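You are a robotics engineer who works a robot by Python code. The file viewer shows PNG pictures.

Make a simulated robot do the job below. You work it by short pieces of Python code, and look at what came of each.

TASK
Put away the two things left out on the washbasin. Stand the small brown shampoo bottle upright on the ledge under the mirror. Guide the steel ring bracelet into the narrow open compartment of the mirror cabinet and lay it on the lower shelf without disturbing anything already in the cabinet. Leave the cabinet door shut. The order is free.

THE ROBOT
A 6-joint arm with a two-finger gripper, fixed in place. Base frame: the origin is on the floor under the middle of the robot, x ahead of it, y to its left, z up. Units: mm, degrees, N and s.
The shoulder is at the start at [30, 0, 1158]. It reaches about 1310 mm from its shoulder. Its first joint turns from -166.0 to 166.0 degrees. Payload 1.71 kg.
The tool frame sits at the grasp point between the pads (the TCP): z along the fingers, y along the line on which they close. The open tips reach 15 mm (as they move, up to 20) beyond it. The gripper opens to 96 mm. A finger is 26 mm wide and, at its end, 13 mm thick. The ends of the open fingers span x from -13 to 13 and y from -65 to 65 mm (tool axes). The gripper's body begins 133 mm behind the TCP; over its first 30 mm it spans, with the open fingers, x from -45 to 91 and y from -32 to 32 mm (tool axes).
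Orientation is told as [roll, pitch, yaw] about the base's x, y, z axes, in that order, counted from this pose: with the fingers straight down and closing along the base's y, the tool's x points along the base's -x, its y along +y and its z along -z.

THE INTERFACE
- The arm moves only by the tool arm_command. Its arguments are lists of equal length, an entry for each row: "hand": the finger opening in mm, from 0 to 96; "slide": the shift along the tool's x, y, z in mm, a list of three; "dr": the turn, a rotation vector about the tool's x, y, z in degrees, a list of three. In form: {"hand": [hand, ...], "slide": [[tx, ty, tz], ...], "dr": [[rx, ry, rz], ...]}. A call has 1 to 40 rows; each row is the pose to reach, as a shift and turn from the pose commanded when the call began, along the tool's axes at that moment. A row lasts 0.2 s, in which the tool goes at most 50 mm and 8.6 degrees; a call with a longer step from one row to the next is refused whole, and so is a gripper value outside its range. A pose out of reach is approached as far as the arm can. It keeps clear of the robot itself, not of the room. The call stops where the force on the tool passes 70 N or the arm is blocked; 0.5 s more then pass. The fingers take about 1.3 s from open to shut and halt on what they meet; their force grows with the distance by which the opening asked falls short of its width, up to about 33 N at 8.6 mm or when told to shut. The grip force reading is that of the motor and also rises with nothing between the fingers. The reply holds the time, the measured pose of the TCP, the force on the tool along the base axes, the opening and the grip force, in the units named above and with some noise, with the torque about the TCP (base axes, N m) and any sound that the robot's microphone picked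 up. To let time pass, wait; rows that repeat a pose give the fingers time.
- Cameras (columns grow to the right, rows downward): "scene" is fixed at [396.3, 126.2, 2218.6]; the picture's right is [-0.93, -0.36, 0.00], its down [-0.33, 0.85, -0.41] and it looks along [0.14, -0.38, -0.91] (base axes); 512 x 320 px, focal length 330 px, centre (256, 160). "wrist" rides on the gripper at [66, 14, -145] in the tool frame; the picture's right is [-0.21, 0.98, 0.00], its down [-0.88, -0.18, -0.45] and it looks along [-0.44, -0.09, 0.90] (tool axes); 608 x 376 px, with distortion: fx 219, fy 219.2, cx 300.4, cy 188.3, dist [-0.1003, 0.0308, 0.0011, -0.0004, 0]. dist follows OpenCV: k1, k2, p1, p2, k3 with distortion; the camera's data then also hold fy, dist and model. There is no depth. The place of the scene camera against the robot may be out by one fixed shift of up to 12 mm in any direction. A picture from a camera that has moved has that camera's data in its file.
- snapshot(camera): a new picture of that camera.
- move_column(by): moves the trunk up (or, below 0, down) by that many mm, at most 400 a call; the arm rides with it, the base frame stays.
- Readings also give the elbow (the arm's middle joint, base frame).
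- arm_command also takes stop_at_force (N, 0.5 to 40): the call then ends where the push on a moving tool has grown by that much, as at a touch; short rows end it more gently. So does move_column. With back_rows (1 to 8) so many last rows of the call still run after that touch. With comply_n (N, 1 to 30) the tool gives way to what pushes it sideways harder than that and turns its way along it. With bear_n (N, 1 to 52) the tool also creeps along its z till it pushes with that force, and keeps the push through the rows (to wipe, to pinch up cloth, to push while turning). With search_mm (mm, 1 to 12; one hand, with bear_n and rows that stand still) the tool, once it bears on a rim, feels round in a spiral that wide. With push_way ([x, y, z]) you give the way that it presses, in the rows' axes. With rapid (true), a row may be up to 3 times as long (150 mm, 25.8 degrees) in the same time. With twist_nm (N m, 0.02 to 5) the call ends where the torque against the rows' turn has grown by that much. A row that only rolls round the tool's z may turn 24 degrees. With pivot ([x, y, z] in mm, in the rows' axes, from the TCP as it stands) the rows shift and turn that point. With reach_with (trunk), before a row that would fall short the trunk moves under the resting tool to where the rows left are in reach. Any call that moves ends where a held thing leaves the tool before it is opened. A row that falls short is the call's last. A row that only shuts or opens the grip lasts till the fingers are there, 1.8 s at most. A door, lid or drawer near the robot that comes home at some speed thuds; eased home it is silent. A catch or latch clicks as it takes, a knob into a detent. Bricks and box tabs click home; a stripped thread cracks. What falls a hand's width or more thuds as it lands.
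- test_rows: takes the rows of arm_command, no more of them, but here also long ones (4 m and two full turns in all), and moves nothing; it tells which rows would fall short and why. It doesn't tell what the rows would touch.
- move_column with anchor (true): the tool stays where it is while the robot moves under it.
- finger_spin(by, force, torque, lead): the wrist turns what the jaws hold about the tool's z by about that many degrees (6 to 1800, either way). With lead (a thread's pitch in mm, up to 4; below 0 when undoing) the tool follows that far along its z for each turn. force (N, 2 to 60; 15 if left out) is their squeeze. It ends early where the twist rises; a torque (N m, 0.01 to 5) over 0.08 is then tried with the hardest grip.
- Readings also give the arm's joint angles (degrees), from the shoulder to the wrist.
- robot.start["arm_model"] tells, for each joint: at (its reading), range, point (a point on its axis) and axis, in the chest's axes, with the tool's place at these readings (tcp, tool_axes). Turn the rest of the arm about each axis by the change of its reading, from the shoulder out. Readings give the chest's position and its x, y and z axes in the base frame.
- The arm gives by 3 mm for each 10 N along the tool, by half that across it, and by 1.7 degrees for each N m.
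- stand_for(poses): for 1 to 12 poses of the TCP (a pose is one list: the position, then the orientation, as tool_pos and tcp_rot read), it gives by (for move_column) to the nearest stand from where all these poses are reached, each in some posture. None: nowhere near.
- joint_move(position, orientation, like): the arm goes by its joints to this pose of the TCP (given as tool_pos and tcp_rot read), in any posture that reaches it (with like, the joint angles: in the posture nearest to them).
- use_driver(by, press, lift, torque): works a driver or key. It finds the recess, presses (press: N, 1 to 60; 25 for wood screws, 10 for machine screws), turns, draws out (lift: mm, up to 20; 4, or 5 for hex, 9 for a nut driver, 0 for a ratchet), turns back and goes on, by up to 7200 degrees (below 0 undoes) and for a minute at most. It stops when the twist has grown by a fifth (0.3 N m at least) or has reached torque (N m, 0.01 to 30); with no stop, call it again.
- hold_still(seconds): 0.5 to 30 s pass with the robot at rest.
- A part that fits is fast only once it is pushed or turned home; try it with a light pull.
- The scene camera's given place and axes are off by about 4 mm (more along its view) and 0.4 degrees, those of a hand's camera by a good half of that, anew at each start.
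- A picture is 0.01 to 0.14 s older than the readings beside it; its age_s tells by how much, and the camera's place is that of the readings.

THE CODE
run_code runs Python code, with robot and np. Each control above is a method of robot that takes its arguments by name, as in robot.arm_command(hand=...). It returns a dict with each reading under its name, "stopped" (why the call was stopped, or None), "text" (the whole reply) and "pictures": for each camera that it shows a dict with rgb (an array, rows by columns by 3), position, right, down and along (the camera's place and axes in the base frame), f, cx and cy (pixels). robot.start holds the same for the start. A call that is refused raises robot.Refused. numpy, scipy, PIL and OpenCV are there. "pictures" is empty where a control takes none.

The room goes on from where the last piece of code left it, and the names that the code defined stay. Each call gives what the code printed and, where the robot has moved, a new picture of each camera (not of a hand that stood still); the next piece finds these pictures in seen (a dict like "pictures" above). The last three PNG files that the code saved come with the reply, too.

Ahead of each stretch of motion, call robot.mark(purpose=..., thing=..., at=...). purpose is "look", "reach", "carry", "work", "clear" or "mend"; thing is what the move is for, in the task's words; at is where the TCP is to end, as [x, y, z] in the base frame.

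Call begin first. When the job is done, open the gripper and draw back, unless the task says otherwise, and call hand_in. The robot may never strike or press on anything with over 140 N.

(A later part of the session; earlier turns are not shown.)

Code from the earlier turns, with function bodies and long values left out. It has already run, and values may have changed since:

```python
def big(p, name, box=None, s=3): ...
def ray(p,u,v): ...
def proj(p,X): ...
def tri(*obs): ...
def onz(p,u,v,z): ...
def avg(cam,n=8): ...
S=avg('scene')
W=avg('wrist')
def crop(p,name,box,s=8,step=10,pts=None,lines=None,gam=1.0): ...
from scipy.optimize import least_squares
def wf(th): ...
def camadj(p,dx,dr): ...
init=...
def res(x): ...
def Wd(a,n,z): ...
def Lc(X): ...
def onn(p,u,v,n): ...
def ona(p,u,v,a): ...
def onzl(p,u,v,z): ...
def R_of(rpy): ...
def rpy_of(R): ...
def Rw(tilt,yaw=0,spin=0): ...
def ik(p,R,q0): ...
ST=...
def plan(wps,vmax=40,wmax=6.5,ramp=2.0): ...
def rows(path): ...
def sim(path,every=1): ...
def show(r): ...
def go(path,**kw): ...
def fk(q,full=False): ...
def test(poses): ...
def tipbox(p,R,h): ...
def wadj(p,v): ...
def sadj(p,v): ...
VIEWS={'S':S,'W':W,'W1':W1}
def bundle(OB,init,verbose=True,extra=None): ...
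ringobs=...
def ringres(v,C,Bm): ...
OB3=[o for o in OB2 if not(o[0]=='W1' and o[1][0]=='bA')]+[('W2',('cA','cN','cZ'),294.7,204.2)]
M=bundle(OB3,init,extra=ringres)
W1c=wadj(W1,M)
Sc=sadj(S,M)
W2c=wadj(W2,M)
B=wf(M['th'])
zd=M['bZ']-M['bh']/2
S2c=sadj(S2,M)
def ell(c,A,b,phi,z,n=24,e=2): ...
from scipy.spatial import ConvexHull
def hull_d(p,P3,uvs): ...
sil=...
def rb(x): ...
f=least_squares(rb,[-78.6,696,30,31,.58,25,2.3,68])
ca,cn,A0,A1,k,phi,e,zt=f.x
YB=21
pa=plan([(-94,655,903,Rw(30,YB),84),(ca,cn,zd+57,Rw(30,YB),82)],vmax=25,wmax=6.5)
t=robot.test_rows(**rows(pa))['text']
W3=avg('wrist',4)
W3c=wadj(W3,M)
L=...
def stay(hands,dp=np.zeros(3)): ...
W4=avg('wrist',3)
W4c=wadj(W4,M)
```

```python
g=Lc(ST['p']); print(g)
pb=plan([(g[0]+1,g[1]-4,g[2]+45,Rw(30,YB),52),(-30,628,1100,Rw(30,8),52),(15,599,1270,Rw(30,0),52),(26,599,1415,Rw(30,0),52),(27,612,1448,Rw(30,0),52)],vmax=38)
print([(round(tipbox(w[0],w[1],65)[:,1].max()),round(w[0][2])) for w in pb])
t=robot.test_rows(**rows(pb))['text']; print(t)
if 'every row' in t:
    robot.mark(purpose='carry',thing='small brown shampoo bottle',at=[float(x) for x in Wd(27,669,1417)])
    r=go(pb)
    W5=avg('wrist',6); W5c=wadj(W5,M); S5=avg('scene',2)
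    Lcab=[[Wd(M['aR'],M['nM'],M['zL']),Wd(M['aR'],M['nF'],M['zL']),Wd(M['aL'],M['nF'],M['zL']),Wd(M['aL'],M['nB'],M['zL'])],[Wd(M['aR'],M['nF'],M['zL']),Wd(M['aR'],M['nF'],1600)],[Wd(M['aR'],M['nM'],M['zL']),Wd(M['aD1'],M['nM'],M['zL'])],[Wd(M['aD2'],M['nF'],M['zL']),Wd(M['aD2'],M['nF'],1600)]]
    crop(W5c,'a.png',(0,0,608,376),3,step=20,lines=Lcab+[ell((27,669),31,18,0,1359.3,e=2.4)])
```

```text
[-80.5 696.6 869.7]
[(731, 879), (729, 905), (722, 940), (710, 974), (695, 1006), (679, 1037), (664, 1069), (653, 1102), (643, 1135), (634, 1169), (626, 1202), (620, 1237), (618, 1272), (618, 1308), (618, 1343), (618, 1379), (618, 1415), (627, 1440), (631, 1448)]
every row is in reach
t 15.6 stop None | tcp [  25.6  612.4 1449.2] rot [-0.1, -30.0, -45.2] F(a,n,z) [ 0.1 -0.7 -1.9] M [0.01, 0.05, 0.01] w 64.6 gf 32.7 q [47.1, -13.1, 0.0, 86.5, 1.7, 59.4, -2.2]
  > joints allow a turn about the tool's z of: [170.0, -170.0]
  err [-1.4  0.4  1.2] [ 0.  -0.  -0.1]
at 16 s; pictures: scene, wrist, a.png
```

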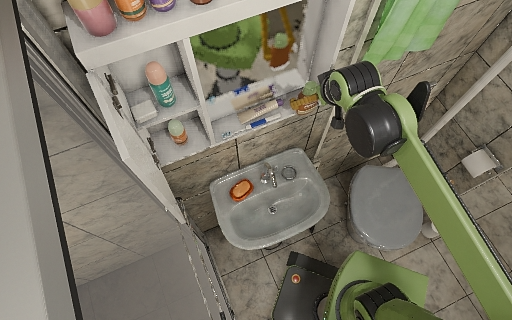

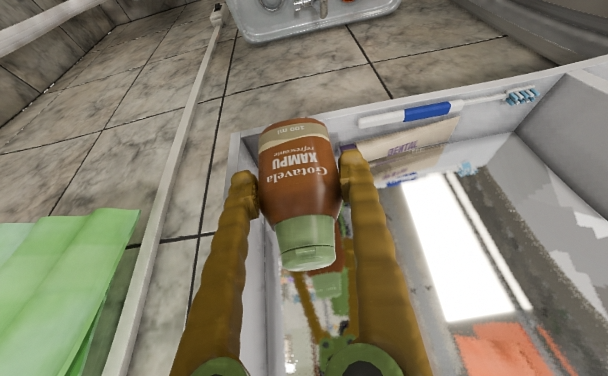

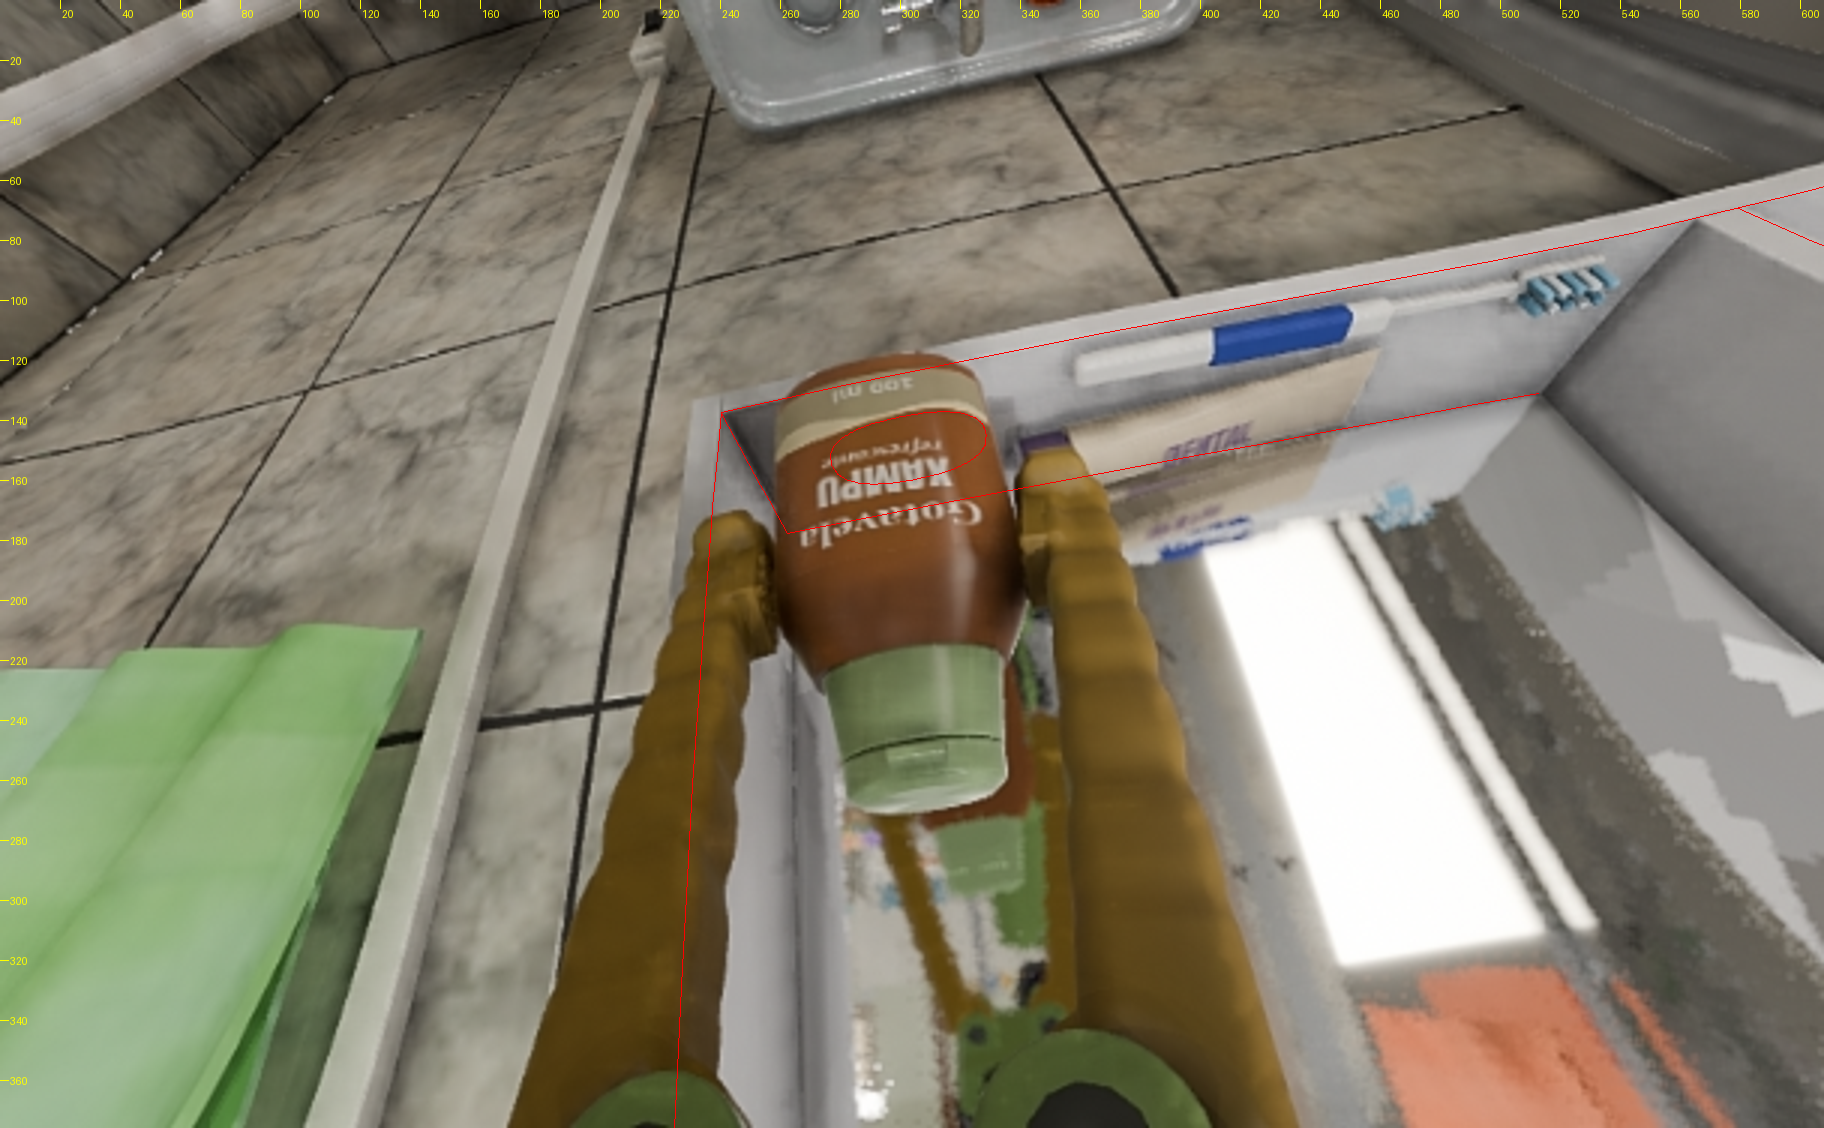

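```python
print('paste cap end',onzl(W5c,339.5,146,1372))
pc=plan([(26.5,655,1440,Rw(30,0),52),(26.5,669,1424,Rw(30,0),52)],vmax=20)
r=go(pc)
pd=[(Wd(26.5,669,z),Rw(30,0),52) for z in np.arange(1422,1409,-1.5)]
r=go(pd,stop_at_force=3)
r=robot.hold_still(seconds=0.5); show(r)
W6=avg('wrist',3); W6c=wadj(W6,M)
crop(W6c,'a.png',(150,40,480,320),4,step=20,lines=Lcab+[ell((26.5,669),31,18,0,1359.3,e=2.4)])
```

```text
paste cap end [  68.3  660.9 1372. ]
t 17.3 stop None | tcp [  25.5  667.3 1424.1] rot [-0.1, -30.0, -45.2] F(a,n,z) [-1.1 -0.2 -2.1] M [-0.01, 0.03, 0.0] w 64.6 gf 32.1 q [46.9, -6.7, 0.0, 90.7, 1.5, 59.4, -1.9]
  > joints allow a turn about the tool's z of: [170.0, -170.0]
  err [-1.  -1.7  0.1] [ 0.  -0.  -0.1]
t 18.6 stop stopped in row 4: the force on the tool changed by as much as was asked; the commanded pose now lies on the row's line, as far along as the tool got | tcp [  24.8  667.5 1420.9] rot [0.0, -30.3, -45.2] F(a,n,z) [ 0.4  0.4 -1.1] M [0.02, 0.0, 0.03] w 64.6 gf 32.9 q [47.0, -6.7, 0.0, 91.0, 1.7, 59.3, -2.1]
  > joints allow a turn about the tool's z of: [170.0, -170.0]
  > stopped in row 4: the force on the tool changed by as much as was asked; the commanded pose now lies on the row's line, as far along as the tool got
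  err [-1.7 -1.5 10.9] [-0.1 -0.3 -0.1]
t 19.1 stop None | tcp [  24.8  667.5 1420.9] rot [0.0, -30.3, -45.2] F(a,n,z) [-0.2  0.1  0.3] M [0.05, -0.04, -0.02] w 64.6 gf 32.7 q [47.0, -6.7, 0.0, 91.0, 1.7, 59.2, -2.0]
  > mean force: [0.34, 0.11, -0.31]
at 19 s; pictures: scene, wrist, a.png
```

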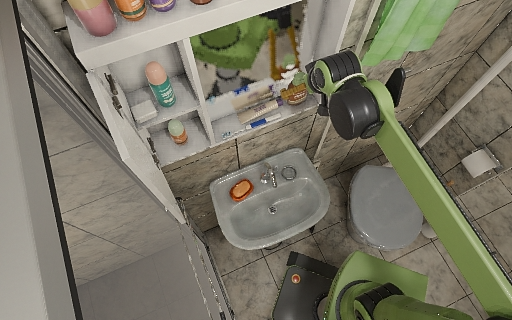

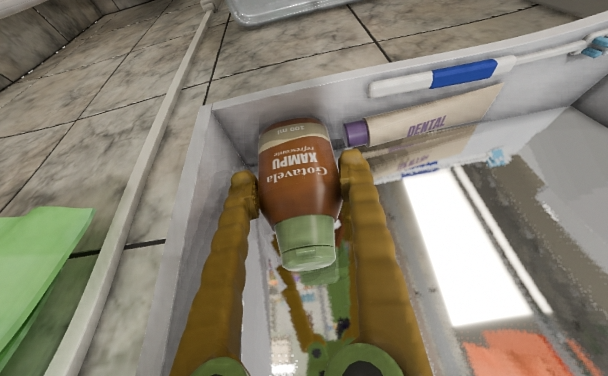

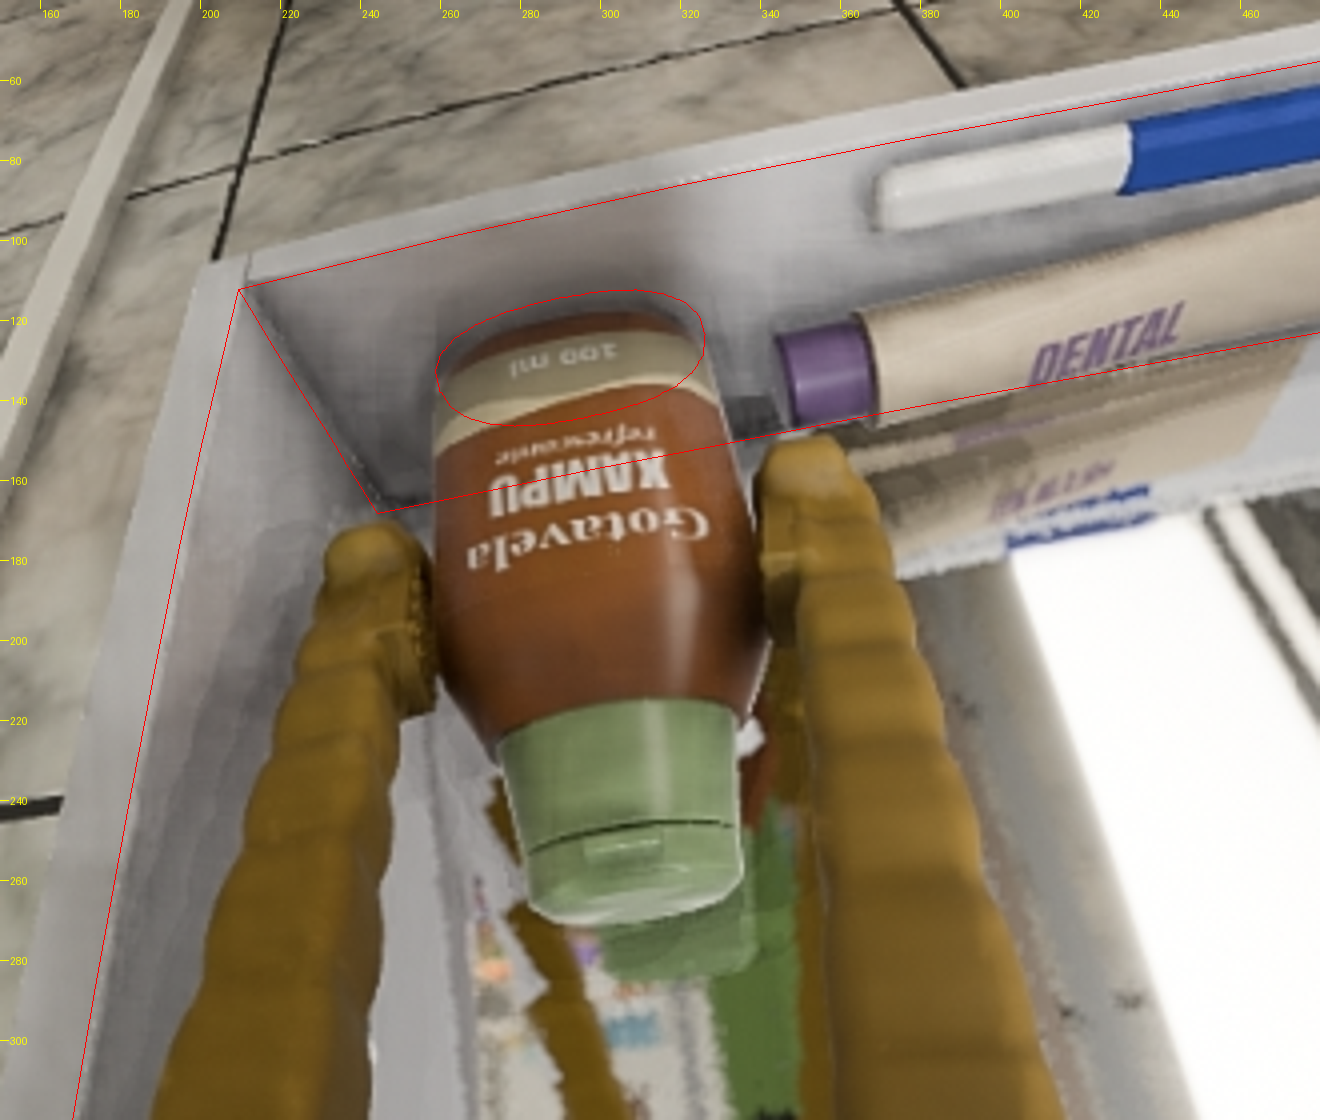

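```python
robot.mark(purpose='clear',thing='small brown shampoo bottle',at=[float(x) for x in Wd(25,599,1420)])
r=go(stay([73.5]))
W7=avg('wrist',3); W7c=wadj(W7,M)
crop(W7c,'a.png',(150,40,480,320),4,step=20)
print('lever hub',Lc(tri((W2c,396,101),(W3c,467,150))[0]),'lever end',Lc(tri((W2c,420,130),(W3c,508,198))[0]))
print('gooseneck',[ona(W2c,*uv,118) for uv in[(470,120),(520,180),(560,192),(600,170)]])
crop(W3,'b.png',(360,35,480,140),11,step=5)
```

```text
t 19.9 stop None | tcp [  24.8  667.8 1421. ] rot [-0.1, -30.3, -45.2] F(a,n,z) [ 0.4 -0.7  0.1] M [0.01, -0.01, 0.0] w 73.7 gf 0.0 q [46.9, -6.7, 0.0, 91.0, 1.6, 59.2, -2.0]
  > mean force: [0.07, 0.18, -0.39]
  > joints allow a turn about the tool's z of: [170.0, -170.0]
  err [0.  0.3 0.1] [ 0.1 -0.   0. ]
lever hub [ 61.6 661.1 848.9] lever end [ 68.2 661.8 897.6]
gooseneck [array([118. , 666.1, 899.5]), array([118. , 665.5, 974.1]), array([118. , 646.1, 997.2]), array([118. , 619.9, 998.3])]
at 20 s; pictures: scene, wrist, a.png, b.png
```

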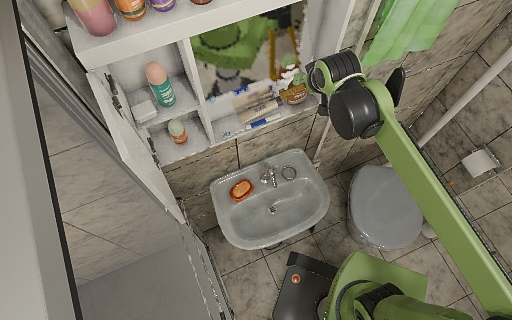

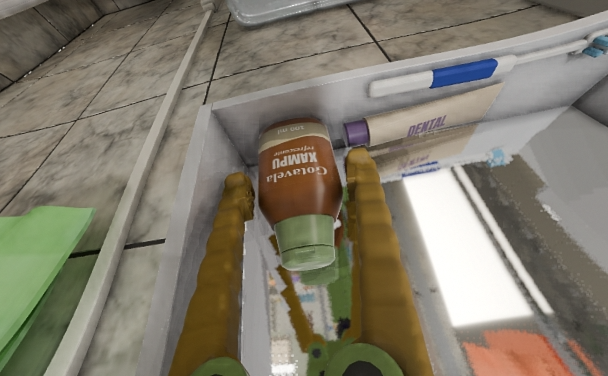

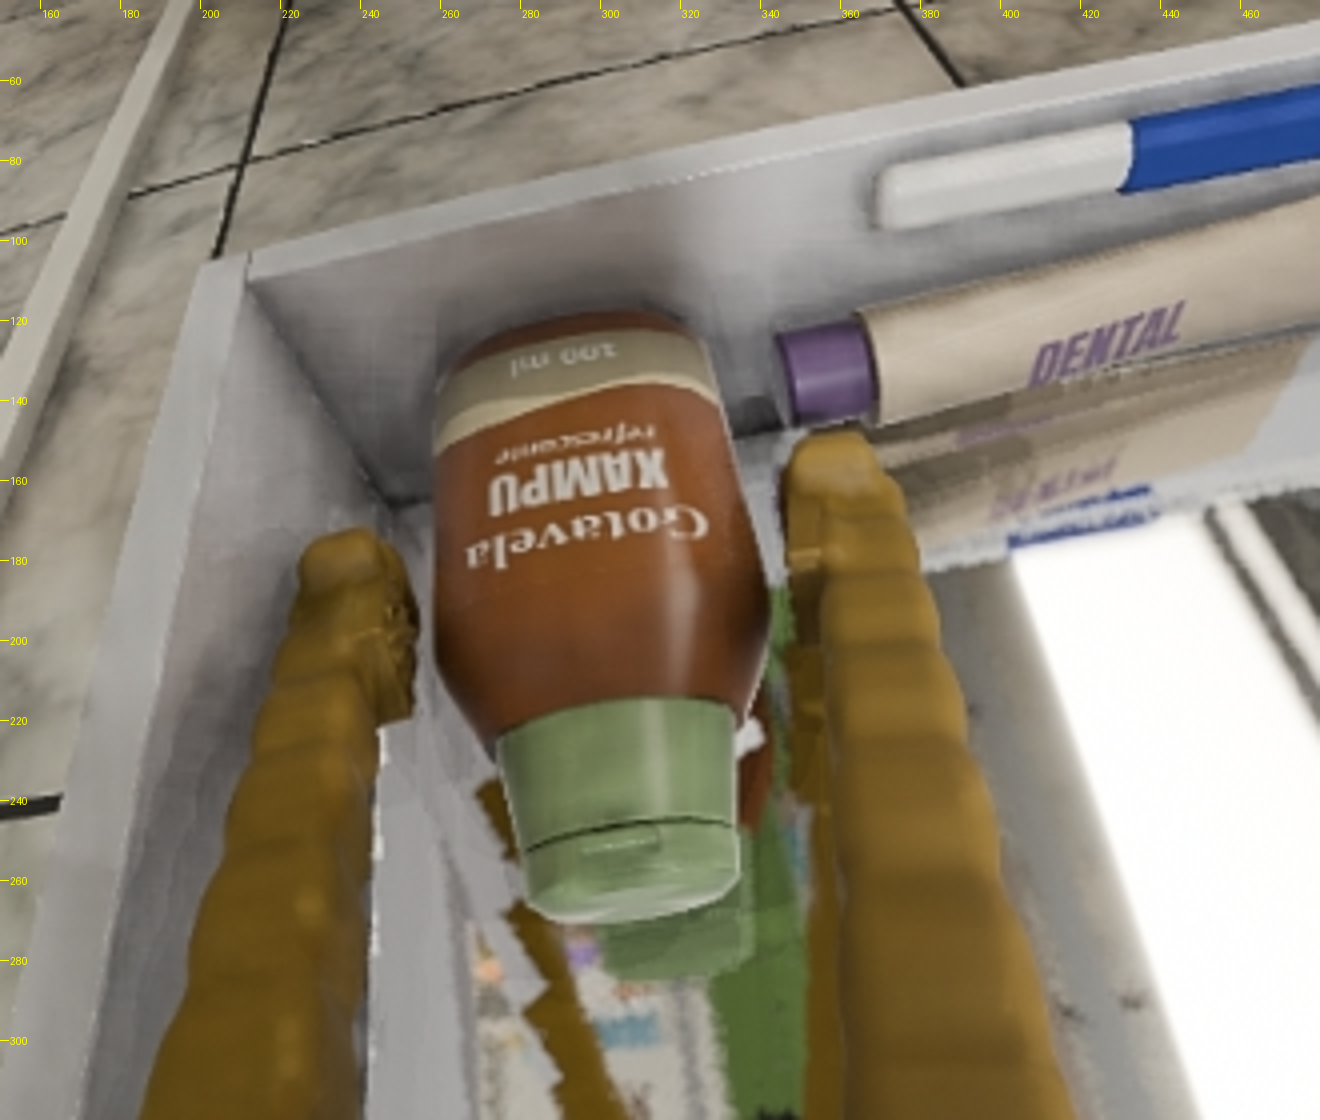

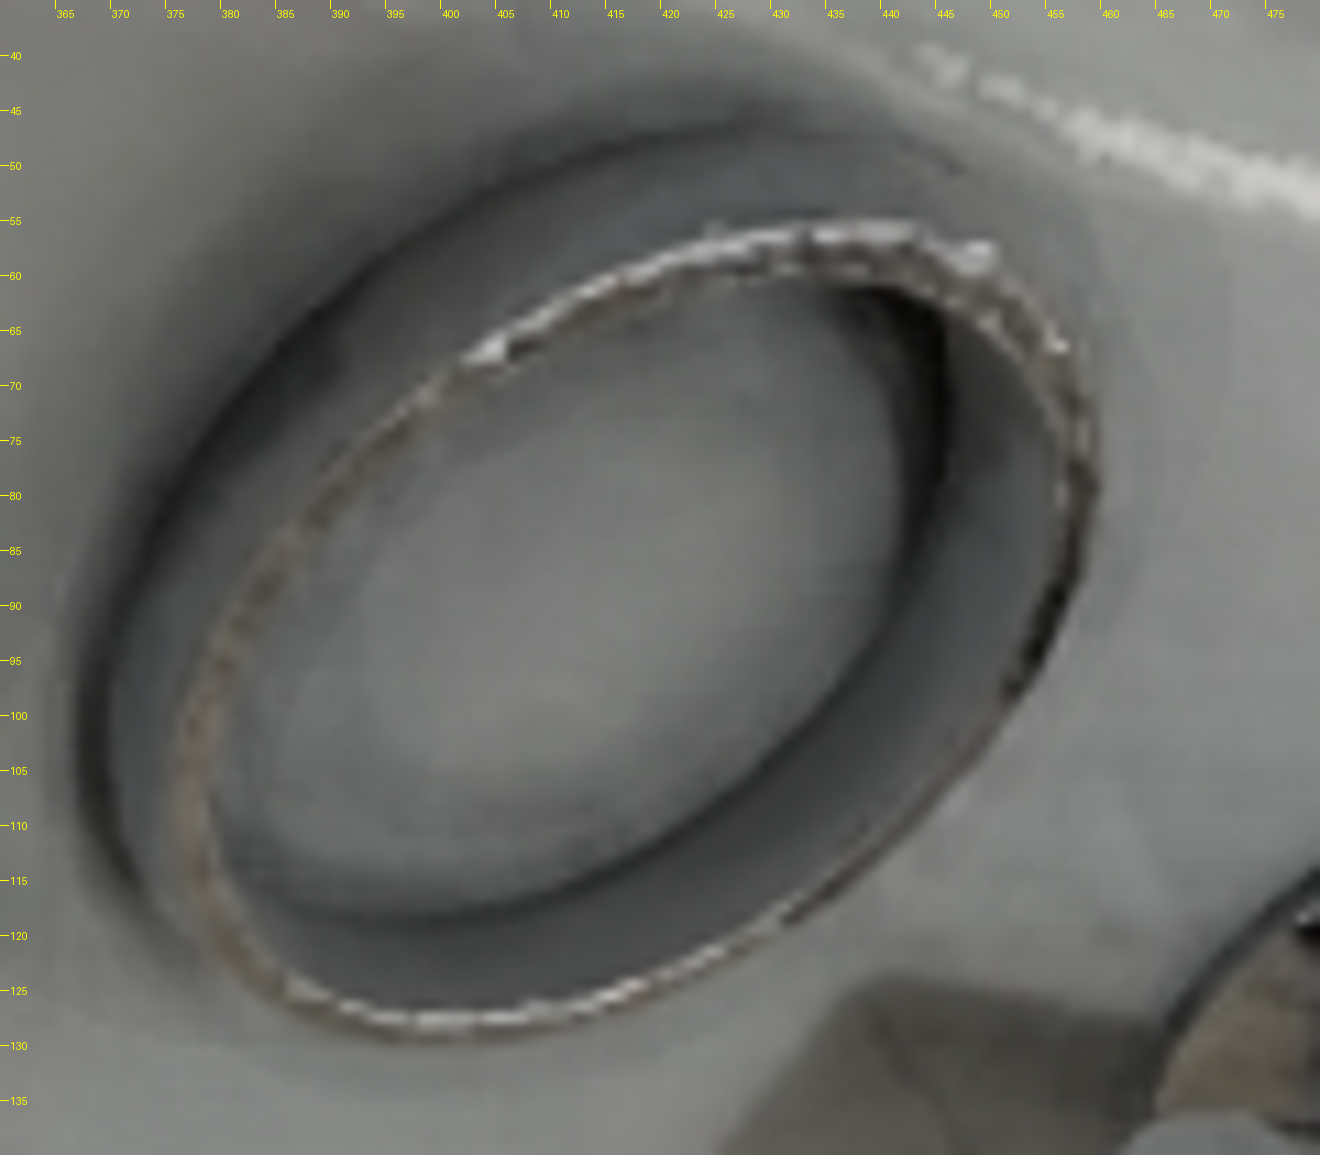

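```python
VIEWS.update(W3=W3,W5=W5,W7=W7)
ringobs+= [('W3','o','t',[(375.5,108),(378.5,91.5),(387,80),(401,67.3),(419,58),(438,55),(450,58),(457.5,67),(460,79),(456,95),(446,107),(432,119),(416,126.7),(400,130),(387,127.3),(378.5,119.5)]),
('W3','i','t',[(379,108),(383,91),(407,68.3),(432,60.5),(445,63),(453,70),(400,126.7),(386,123.5)]),
('W3','o','b',[(369,102),(372,86),(380,73.5),(395,58),(412,49.5),(425,46.7)]),('W3','i','b',[(398,118.7),(412,115.7),(428,106),(440,93),(446,75)])]
OB4=OB3+[('W5',('aR','nF','zL'),240.7,137.2),('W5',('aD1','nF','zL'),565.5,73),('W5',('aD1','nM','zL'),514.5,131.3),('W7',('aR','nF','zL'),211.5,111.2),('W7',('aR','nM','zL'),247.5,166),('W3',('cA','cN','cZ'),306.5,268.3)]
# give each wrist view its own small pose error (reading noise)
def ex(v,C,Bm):
    return ringres(v,C,Bm)+[(v['zL']-(v['bZ']-v['bh']/2)-550.4)/1.0]
init.update(M)
M=bundle(OB4,init,extra=ex)
for k in VIEWS: globals()[k+'c']=(sadj if k[0]=='S' else wadj)(VIEWS[k],M)
Bold=B.copy(); B=wf(M['th']); TH=M['th']
crop(S,'a.png',(145,110,215,172),18,step=5,gam=1.2)
crop(W,'b.png',(325,200,375,290),12,step=5,gam=1.2)
```

```text
th=44.7(0.2), aR=-34.6(1.9), nF=632.0(0.8), zL=1359.4(1.3), aD1=297.1(2.2), aD2=308.9(2.3), aL=458.9(2.8), nM=706.3(0.9), nB=742.6(1.5), zM=1553.6(3.1), nS=641.5(2.3), zT=1771.3(2.9), zTT=1809.6(3.1), aLL=473.2(2.9), dA=450.9(2.9), dN=454.9(1.5), zD=1347.2(3.3), dA2=462.7(2.9), dN2=455.1(1.9), zDT=1766.5(3.7), sx=0.6(2.7), sy=-11.9(3.3), sz=-12.0(4.5), srx=0.1(0.1), sry=-0.0(0.1), srz=-0.1(0.2), wrx=0.1(0.1), wry=-0.0(0.1), wrz=-0.1(0.1), wx=-0.6(0.7), wy=-0.9(1.1), wz=-0.4(1.0), zBot=1348.3(1.6), aRR=-48.2(2.0), zMu=1547.0(1.5), nq=719.4(1.9), bA=5.7(1.8), bN=640.7(0.6), bZ=815.1(1.3), cA=-80.7(1.9), cN=697.5(1.2), cZ=925.8(1.4), rA=383.4(2.6), rN=683.8(1.6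), rZ=1439.4(1.5), sA=233.0(3.0), sN=651.6(4.6), sZ=821.1(15.4), ro=32.1(0.2), ri=28.7(0.2), bh=11.8(0.4)
  big ('S', ('aD2', 'nB', 'zL'), 199, 116.5) [-0.3 -1.2]
  big ('W', ('rA', 'rN', 'rZ'), 357.3, 269.5) [-1.5 -0.6]
  big ('W7', ('aR', 'nM', 'zL'), 247.5, 166) [-1.9  1.6]
at 20 s; pictures: a.png, b.png
```

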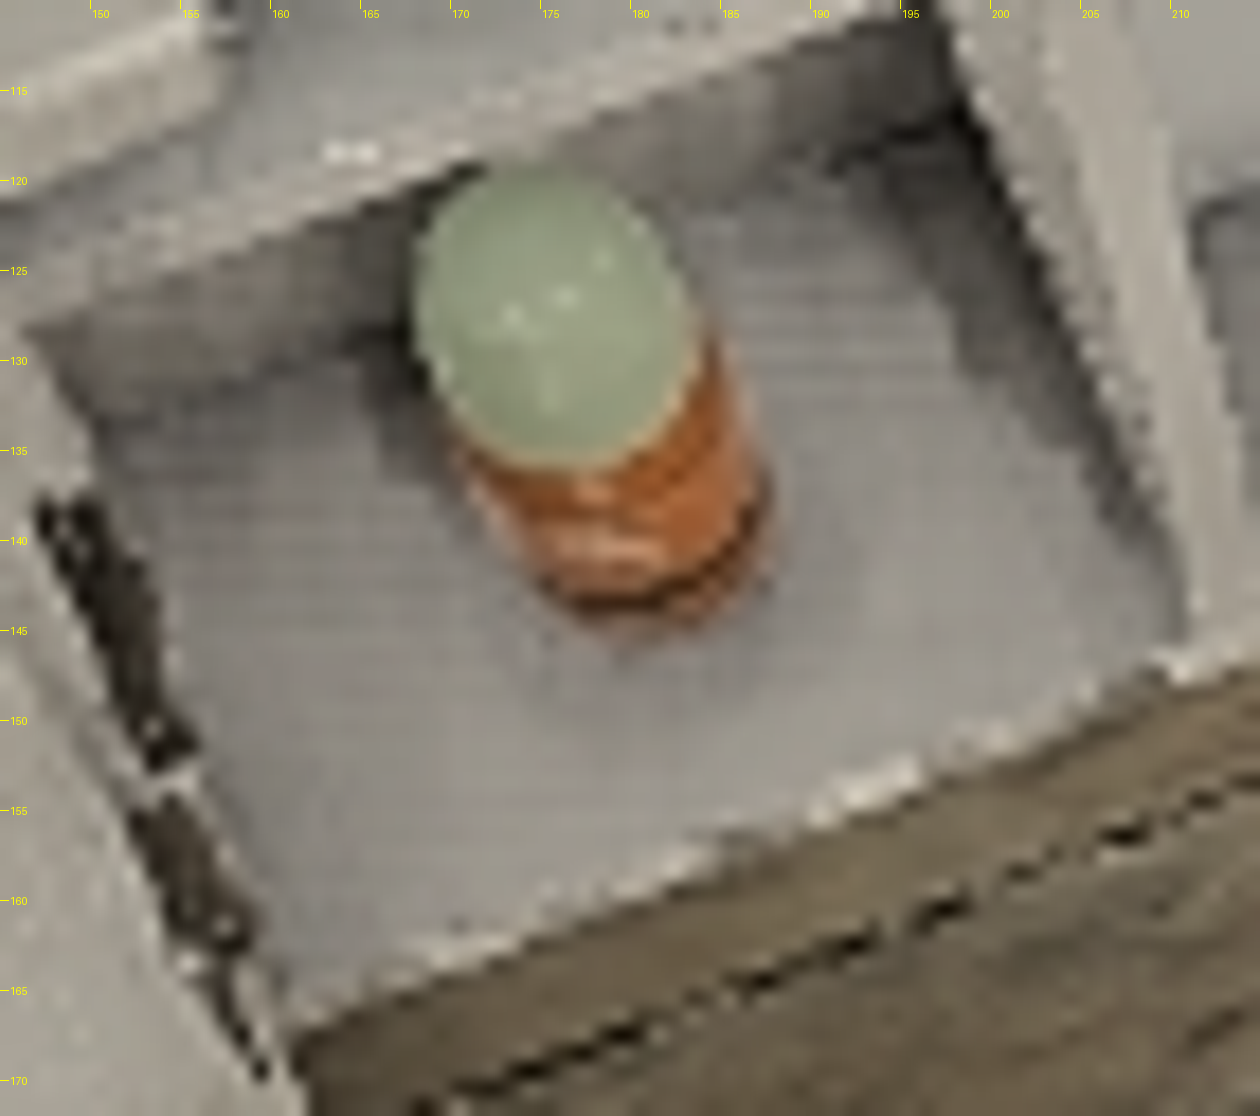

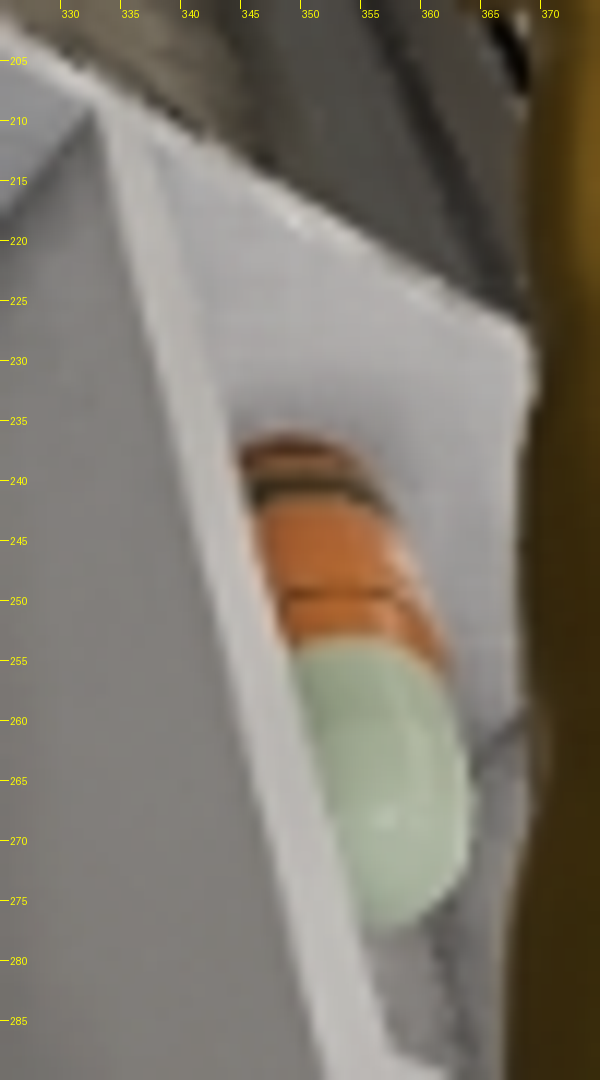

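```python
silR=[('S',[(168,126.5),(169.5,121.8),(174.5,119),(180,121),(183,126),(185.5,130),(187.8,137.5),(186.5,142),(183.5,145),(179.5,145.5),(175,143),(172,139),(169.5,133)]),
('W',[(349,236),(354,237.5),(358,242.5),(362.7,255),(364.3,267),(362,274),(357,277.3)]),
('W1',[(441,191.5),(450,185),(461,182),(468,184),(477,197),(488.5,215),(498.5,235),(501,248),(495,255),(487,258),(476,256)])]
def rollpts(x,zL):
    a,n,r0,r1,r2,h=x
    prof=[(r0-1.5,0),(r0,3),(r1,48),(r2,h-22),(r2*.85,h-10),(r2*.55,h-3),(r2*.15,h)]
    return [ell((a,n),r,r,0,zL+z,32) for r,z in prof]
def rr(x):
    P3=np.concatenate(rollpts(x,M['zL'])); r=[]
    for k,uvs in silR: r+=hull_d(globals()[k+'c'],P3,uvs)
    return np.array(r)/.5
f=least_squares(rr,[382,687,20,21,19,95]); RO=f.x; print(RO.round(1), np.sqrt(np.diag(np.linalg.inv(f.jac.T@f.jac))).round(2), f.fun)
Cc=(M['aL']-32.1,M['nF']+32.1); print('corner',Cc,'gap',np.hypot(Cc[0]-RO[0],Cc[1]-RO[1])-32.1-RO[2])
Cb=(M['aL']-32.1,M['nB']-32.1); print('back corner',Cb,'gap',np.hypot(Cb[0]-RO[0],Cb[1]-RO[1])-32.1-RO[2])
Cr=(M['aD2']+32.1,M['nF']+32.1); print('right corner',Cr,'gap',np.hypot(Cr[0]-RO[0],Cr[1]-RO[1])-32.1-RO[2])
def Lcomp(M): return [[Wd(M['aD2'],M['nF'],M['zL']),Wd(M['aL'],M['nF'],M['zL']),Wd(M['aL'],M['nB'],M['zL']),Wd(M['aD2'],M['nB'],M['zL']),Wd(M['aD2'],M['nF'],M['zL'])],[Wd(M['aL'],M['nF'],M['zL']),Wd(M['aL'],M['nF'],1600)],[Wd(M['aD2'],M['nF'],M['zL']),Wd(M['aD2'],M['nF'],1600)]]
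crop(Sc,'a.png',(145,110,215,172),14,step=5,gam=1.2,lines=Lcomp(M)+rollpts(RO,M['zL'])[:3]+[ell(Cc,32.1,32.1,0,M['zL'])])
crop(W1c,'b.png',(390,140,608,290),6,gam=1.3,lines=Lcomp(M)+rollpts(RO,M['zL'])+[ell(Cc,32.1,32.1,0,M['zL'])])
```

```text
[383.1 686.1  20.9  21.7  19.5  95.9] [0.4 0.5 0.5 0.5 0.4 0.4] [ 0.4  0.1  0.7  0.7 -0.8 -0.1 -0.7 -1.2 -0.1 -0.2 -0.3  1.   0.2  1.5  1.5  2.   2.3  0.9 -0.9 -1.6 -1.  -0.1 -0.2 -0.6 -0.6 -1.1 -1.   0.6 -0.3
  0.4  0.7]
corner (np.float64(426.782765316213), np.float64(664.1199383317155)) gap -4.034016258114033
back corner (np.float64(426.782765316213), np.float64(710.5233510726337)) gap -2.887419022275484
right corner (np.float64(341.0483448143998), np.float64(664.1199383317155)) gap -5.564076288062633
at 20 s; pictures: a.png, b.png
```

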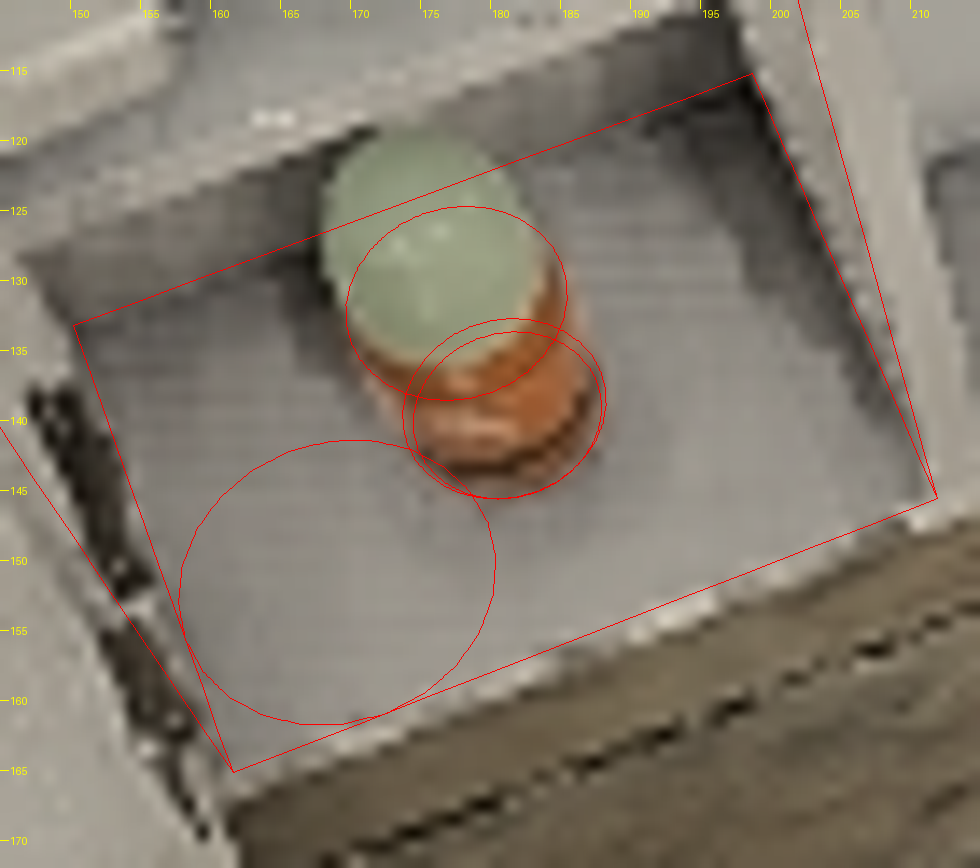

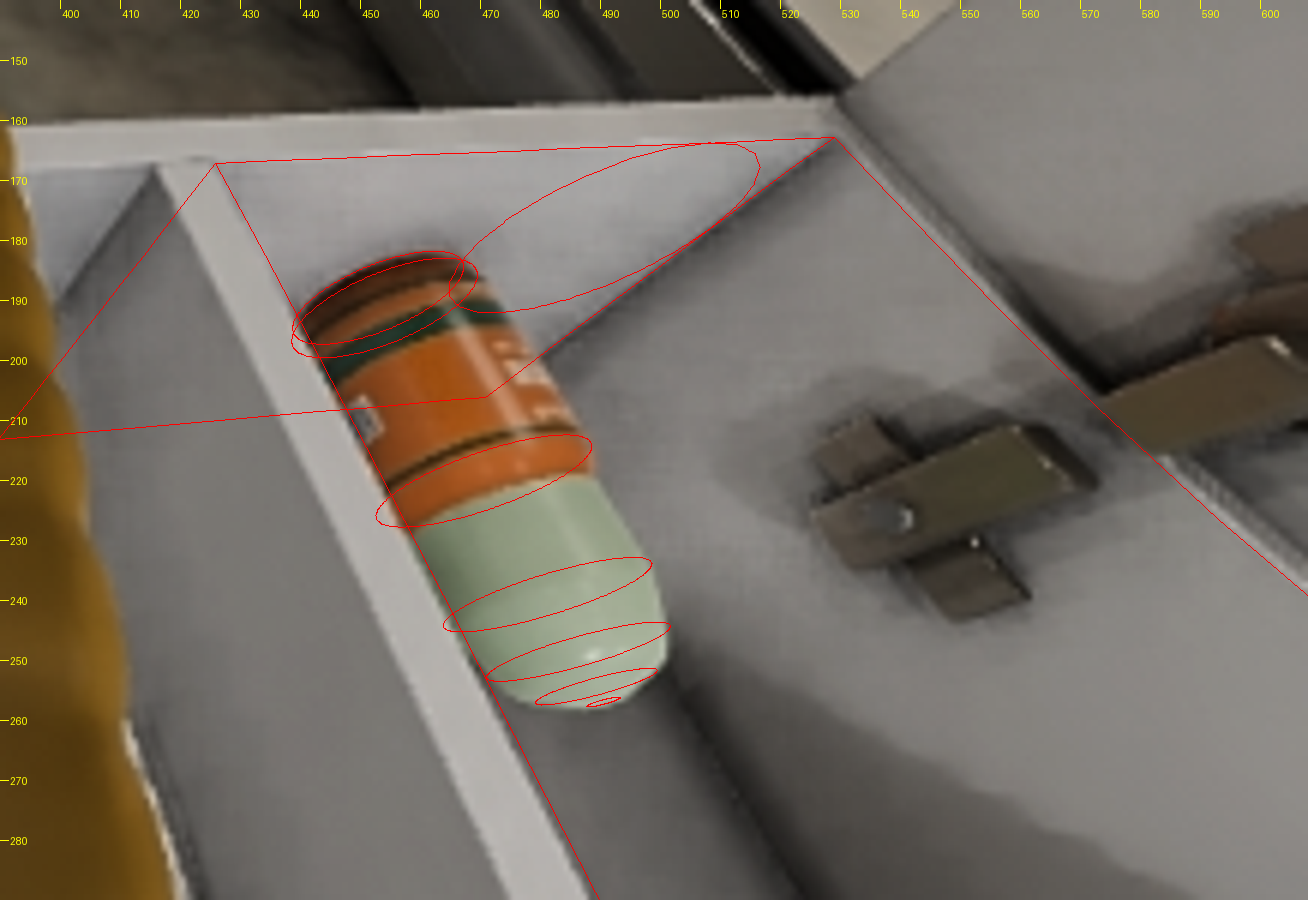

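```python
zd=M['bZ']-M['bh']/2; print('deck',zd,'now',Lc(ST['p']))
def tp(poses):
    return robot.test_rows(**rows([(Wd(*w[:3]),w[3],80) for w in poses]))['text']
for yw in (0,15,30,45,60):
    print(yw, tp([(25,599,1420,Rw(30,0)),(10,599,1250,Rw(30,0)),(-20,610,950,Rw(50,yw)),(3,637,zd+17,Rw(55,yw))])[:260])
for a,n,z,yw in ((383,682,1480,15),(383,682,1377,15),(360,585,1480,15),(360,585,1380,15),(340,585,1300,20)):
    print((a,n,z,yw), tp([(25,599,1420,Rw(30,0)),(360,590,1420,Rw(30,25)),(a,n,z,Rw(55,yw))])[:200])
# finger outline in tool axes (camera-side face)
Rt=R_of([0.3,-30.3,-24.5]); pt4=W4['position']-Rt@np.array([66,14,-145])
def ontool(p,ptcp,Rt,u,v,x):
    o,d=ray(p,u,v); o=Rt.T@(o-ptcp); d=Rt.T@d; return o+d*(x-o[0])/d[0]
for uv in [(356,149),(369,164),(379,196),(391,250),(403,280),(415,320),(430,370),(339,162),(350,200),(356,280),(359,335)]:
    print(uv,ontool(W4,pt4,Rt,*uv,9))
print('basin rim',[onzl(Sc,*uv,zd) for uv in[(329,197),(325,180),(326,213),(312,227),(280,241),(315,165)]])
```

```text
deck 809.2408708440922 now [  24.1  667.5 1420.9]
0 would fall short: row 3, 4 (row 3: joint 3 at its end (1 is at the shoulder); short by 43.0 mm and 3.0 degrees; the last pose is in reach with the trunk moved by -200.0 mm; with reach_with the robot looks for a place from which the rows are in reach)
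15 would fall short: row 3, 4 (row 3: joint 3 at its end (1 is at the shoulder); short by 39.0 mm and 3.0 degrees; the last pose is in reach with the trunk moved by -200.0 mm; with reach_with the robot looks for a place from which the rows are in reach)
30 would fall short: row 3, 4 (row 3: joint 3 at its end (1 is at the shoulder); short by 30.0 mm and 4.0 degrees; the last pose is in reach with the trunk moved by -200.0 mm; with reach_with the robot looks for a place from which the rows are in reach)
45 would fall short: row 3, 4 (row 3: joint 3 at its end (1 is at the shoulder); short by 9.0 mm and 1.0 degrees; the last pose is in reach with the trunk moved by -150.0 mm; with reach_with the robot looks for a place from which the rows are in reach)
60 would fall short: row 4 (row 4: joint 3 at its end (1 is at the shoulder); short by 98.0 mm and 4.0 degrees; the last pose is in reach with the trunk moved by -100.0 mm; with reach_with the robot looks for a place from which the rows are in reach)
(383, 682, 1480, 15) every row is in reach
(383, 682, 1377, 15) every row is in reach
(360, 585, 1480, 15) every row is in reach
(360, 585, 1380, 15) every row is in reach
(340, 585, 1300, 20) every row is in reach
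(356, 149) [ 9.  47.2 25.2]
(369, 164) [  9.   47.7 -10.1]
(379, 196) [  9.   41.  -51.9]
(391, 250) [  9.   33.7 -88.3]
(403, 280) [   9.    32.8 -101. ]
(415, 320) [   9.    31.1 -113.2]
(430, 370) [   9.    29.5 -123.8]
(339, 162) [ 9.  29.9  3.8]
(350, 200) [  9.   26.9 -50.6]
(356, 280) [  9.   19.4 -98.2]
(359, 335) [   9.    16.7 -114.8]
basin rim [array([-107.9,  467.7,  809.2]), array([-130.3,  545.1,  809.2]), array([-60.9, 409.8, 809.2]), array([ 22.8, 380.5, 809.2]), array([172.4, 382.8, 809.2]), array([-123.7,  628.4,  809.2])]
at 20 s; pictures: scene, wrist
```

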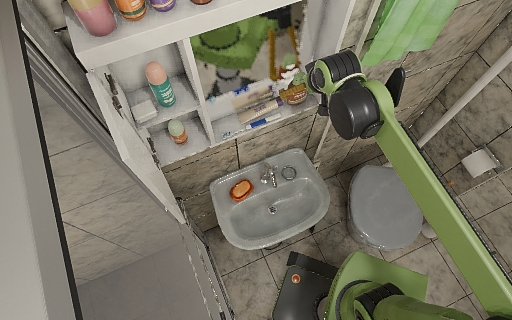

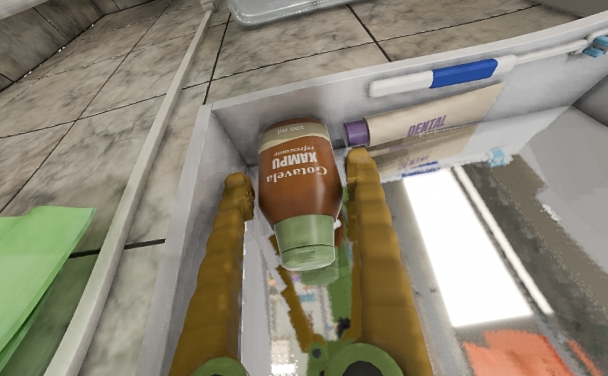

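```python
g=Lc(ST['p']); YR=25; TR=55
print('chest corner',onzl(Sc,357,251,980),onzl(Sc,428,277,980))
pre=np.array([M['bA']-50*np.sin(np.radians(YR)),M['bN']-50*np.cos(np.radians(YR)),zd+65]); print(pre)
pe=plan([(g[0],625,1424,Rw(30,0),73.5),(g[0]-2,600,1390,Rw(30,0),73.5),(12,598,1290,Rw(33,5),76),(pre[0],pre[1],pre[2]+200,Rw(TR,YR),78)],vmax=36)
print([(round(tipbox(*w)[:,1].max()),round(tipbox(*w)[:,2].min())) for w in pe])
t=robot.test_rows(**rows(pe))['text']; print(t)
if 'every row' in t:
    robot.mark(purpose='reach',thing='steel ring bracelet',at=[float(x) for x in Wd(M['bA'],M['bN'],zd+17)])
    r=go(pe)
```

```text
chest corner [-43.9 214.8 980. ] [-225.6   36.7  980. ]
[-15.4 595.4 874.2]
[(678, 1403), (653, 1404), (625, 1389), (618, 1356), (619, 1323), (621, 1289), (623, 1255), (624, 1221), (627, 1187), (629, 1154), (632, 1120), (634, 1087), (636, 1063), (637, 1055)]
every row is in reach
t 23.1 stop None | tcp [ -16.2  593.4 1075.8] rot [-0.3, -54.8, -20.4] F(a,n,z) [-0.2 -0.5  0.4] M [0.03, 0.0, -0.01] w 77.5 gf 0.1 q [65.4, 12.4, 0.0, 155.9, 45.9, 54.2, -60.3]
  > joints allow a turn about the tool's z of: [230.0, -110.0]
  err [-0.8 -1.9  1.6] [0.4 0.2 0.1]
at 23 s; pictures: scene, wrist
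```

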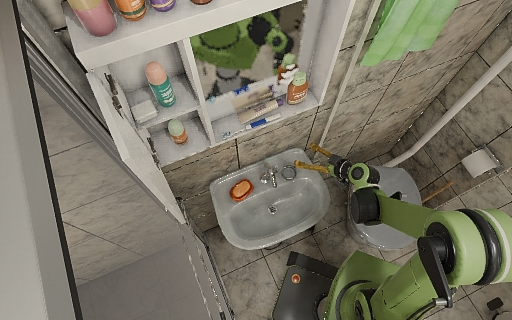

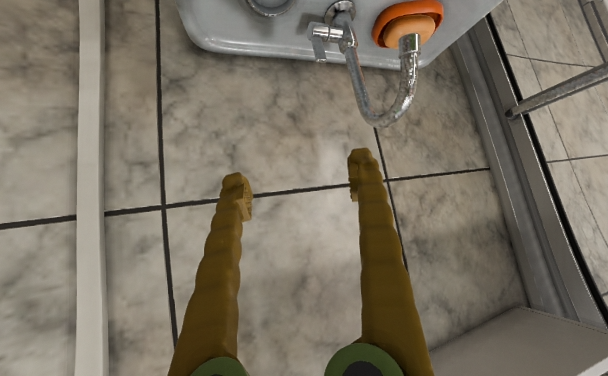

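```python
def pose(a,n,z,R): return [float(x) for x in np.r_[Wd(a,n,z),rpy_of(R)]]
s=robot.stand_for(poses=[pose(M['bA']-2,M['bN']-5,zd+10,Rw(TR,YR)),pose(*pre,Rw(TR,YR))]); print(s['text'] if isinstance(s,dict) else s)
r=robot.move_column(by=-200); show(r); print(r['chest position'],r['trunk travel left (down, up)'])
ST['p']=ST['p']+np.array([0,0,-200.]); ST['last']=r; ST['q']=np.array(r['joint angles'])
print('cmd',Lc(ST['p']))
W8=avg('wrist',6); W8c=wadj(W8,M)
Lring=[ell((M['bA'],M['bN']),32.1,32.1,0,zd+11.8),ell((M['bA'],M['bN']),32.1,32.1,0,zd)]
crop(W8c,'a.png',(150,30,480,260),4,step=20,lines=Lring)
```

```text
by: -200.0
t 26.0 stop None | tcp [-15.6 592.4 877.4] rot [-0.2, -54.5, -20.5] F(a,n,z) [-0.6  0.1  0.1] M [0.02, -0.01, -0.01] w 77.5 gf 0.1 q [65.1, 12.3, 0.0, 155.6, 45.5, 54.1, -59.8]
[15.2, 0.3, 958.7] [-125.0, 265.0]
cmd [-15.4 595.4 874.2]
at 26 s; pictures: scene, wrist, a.png
```

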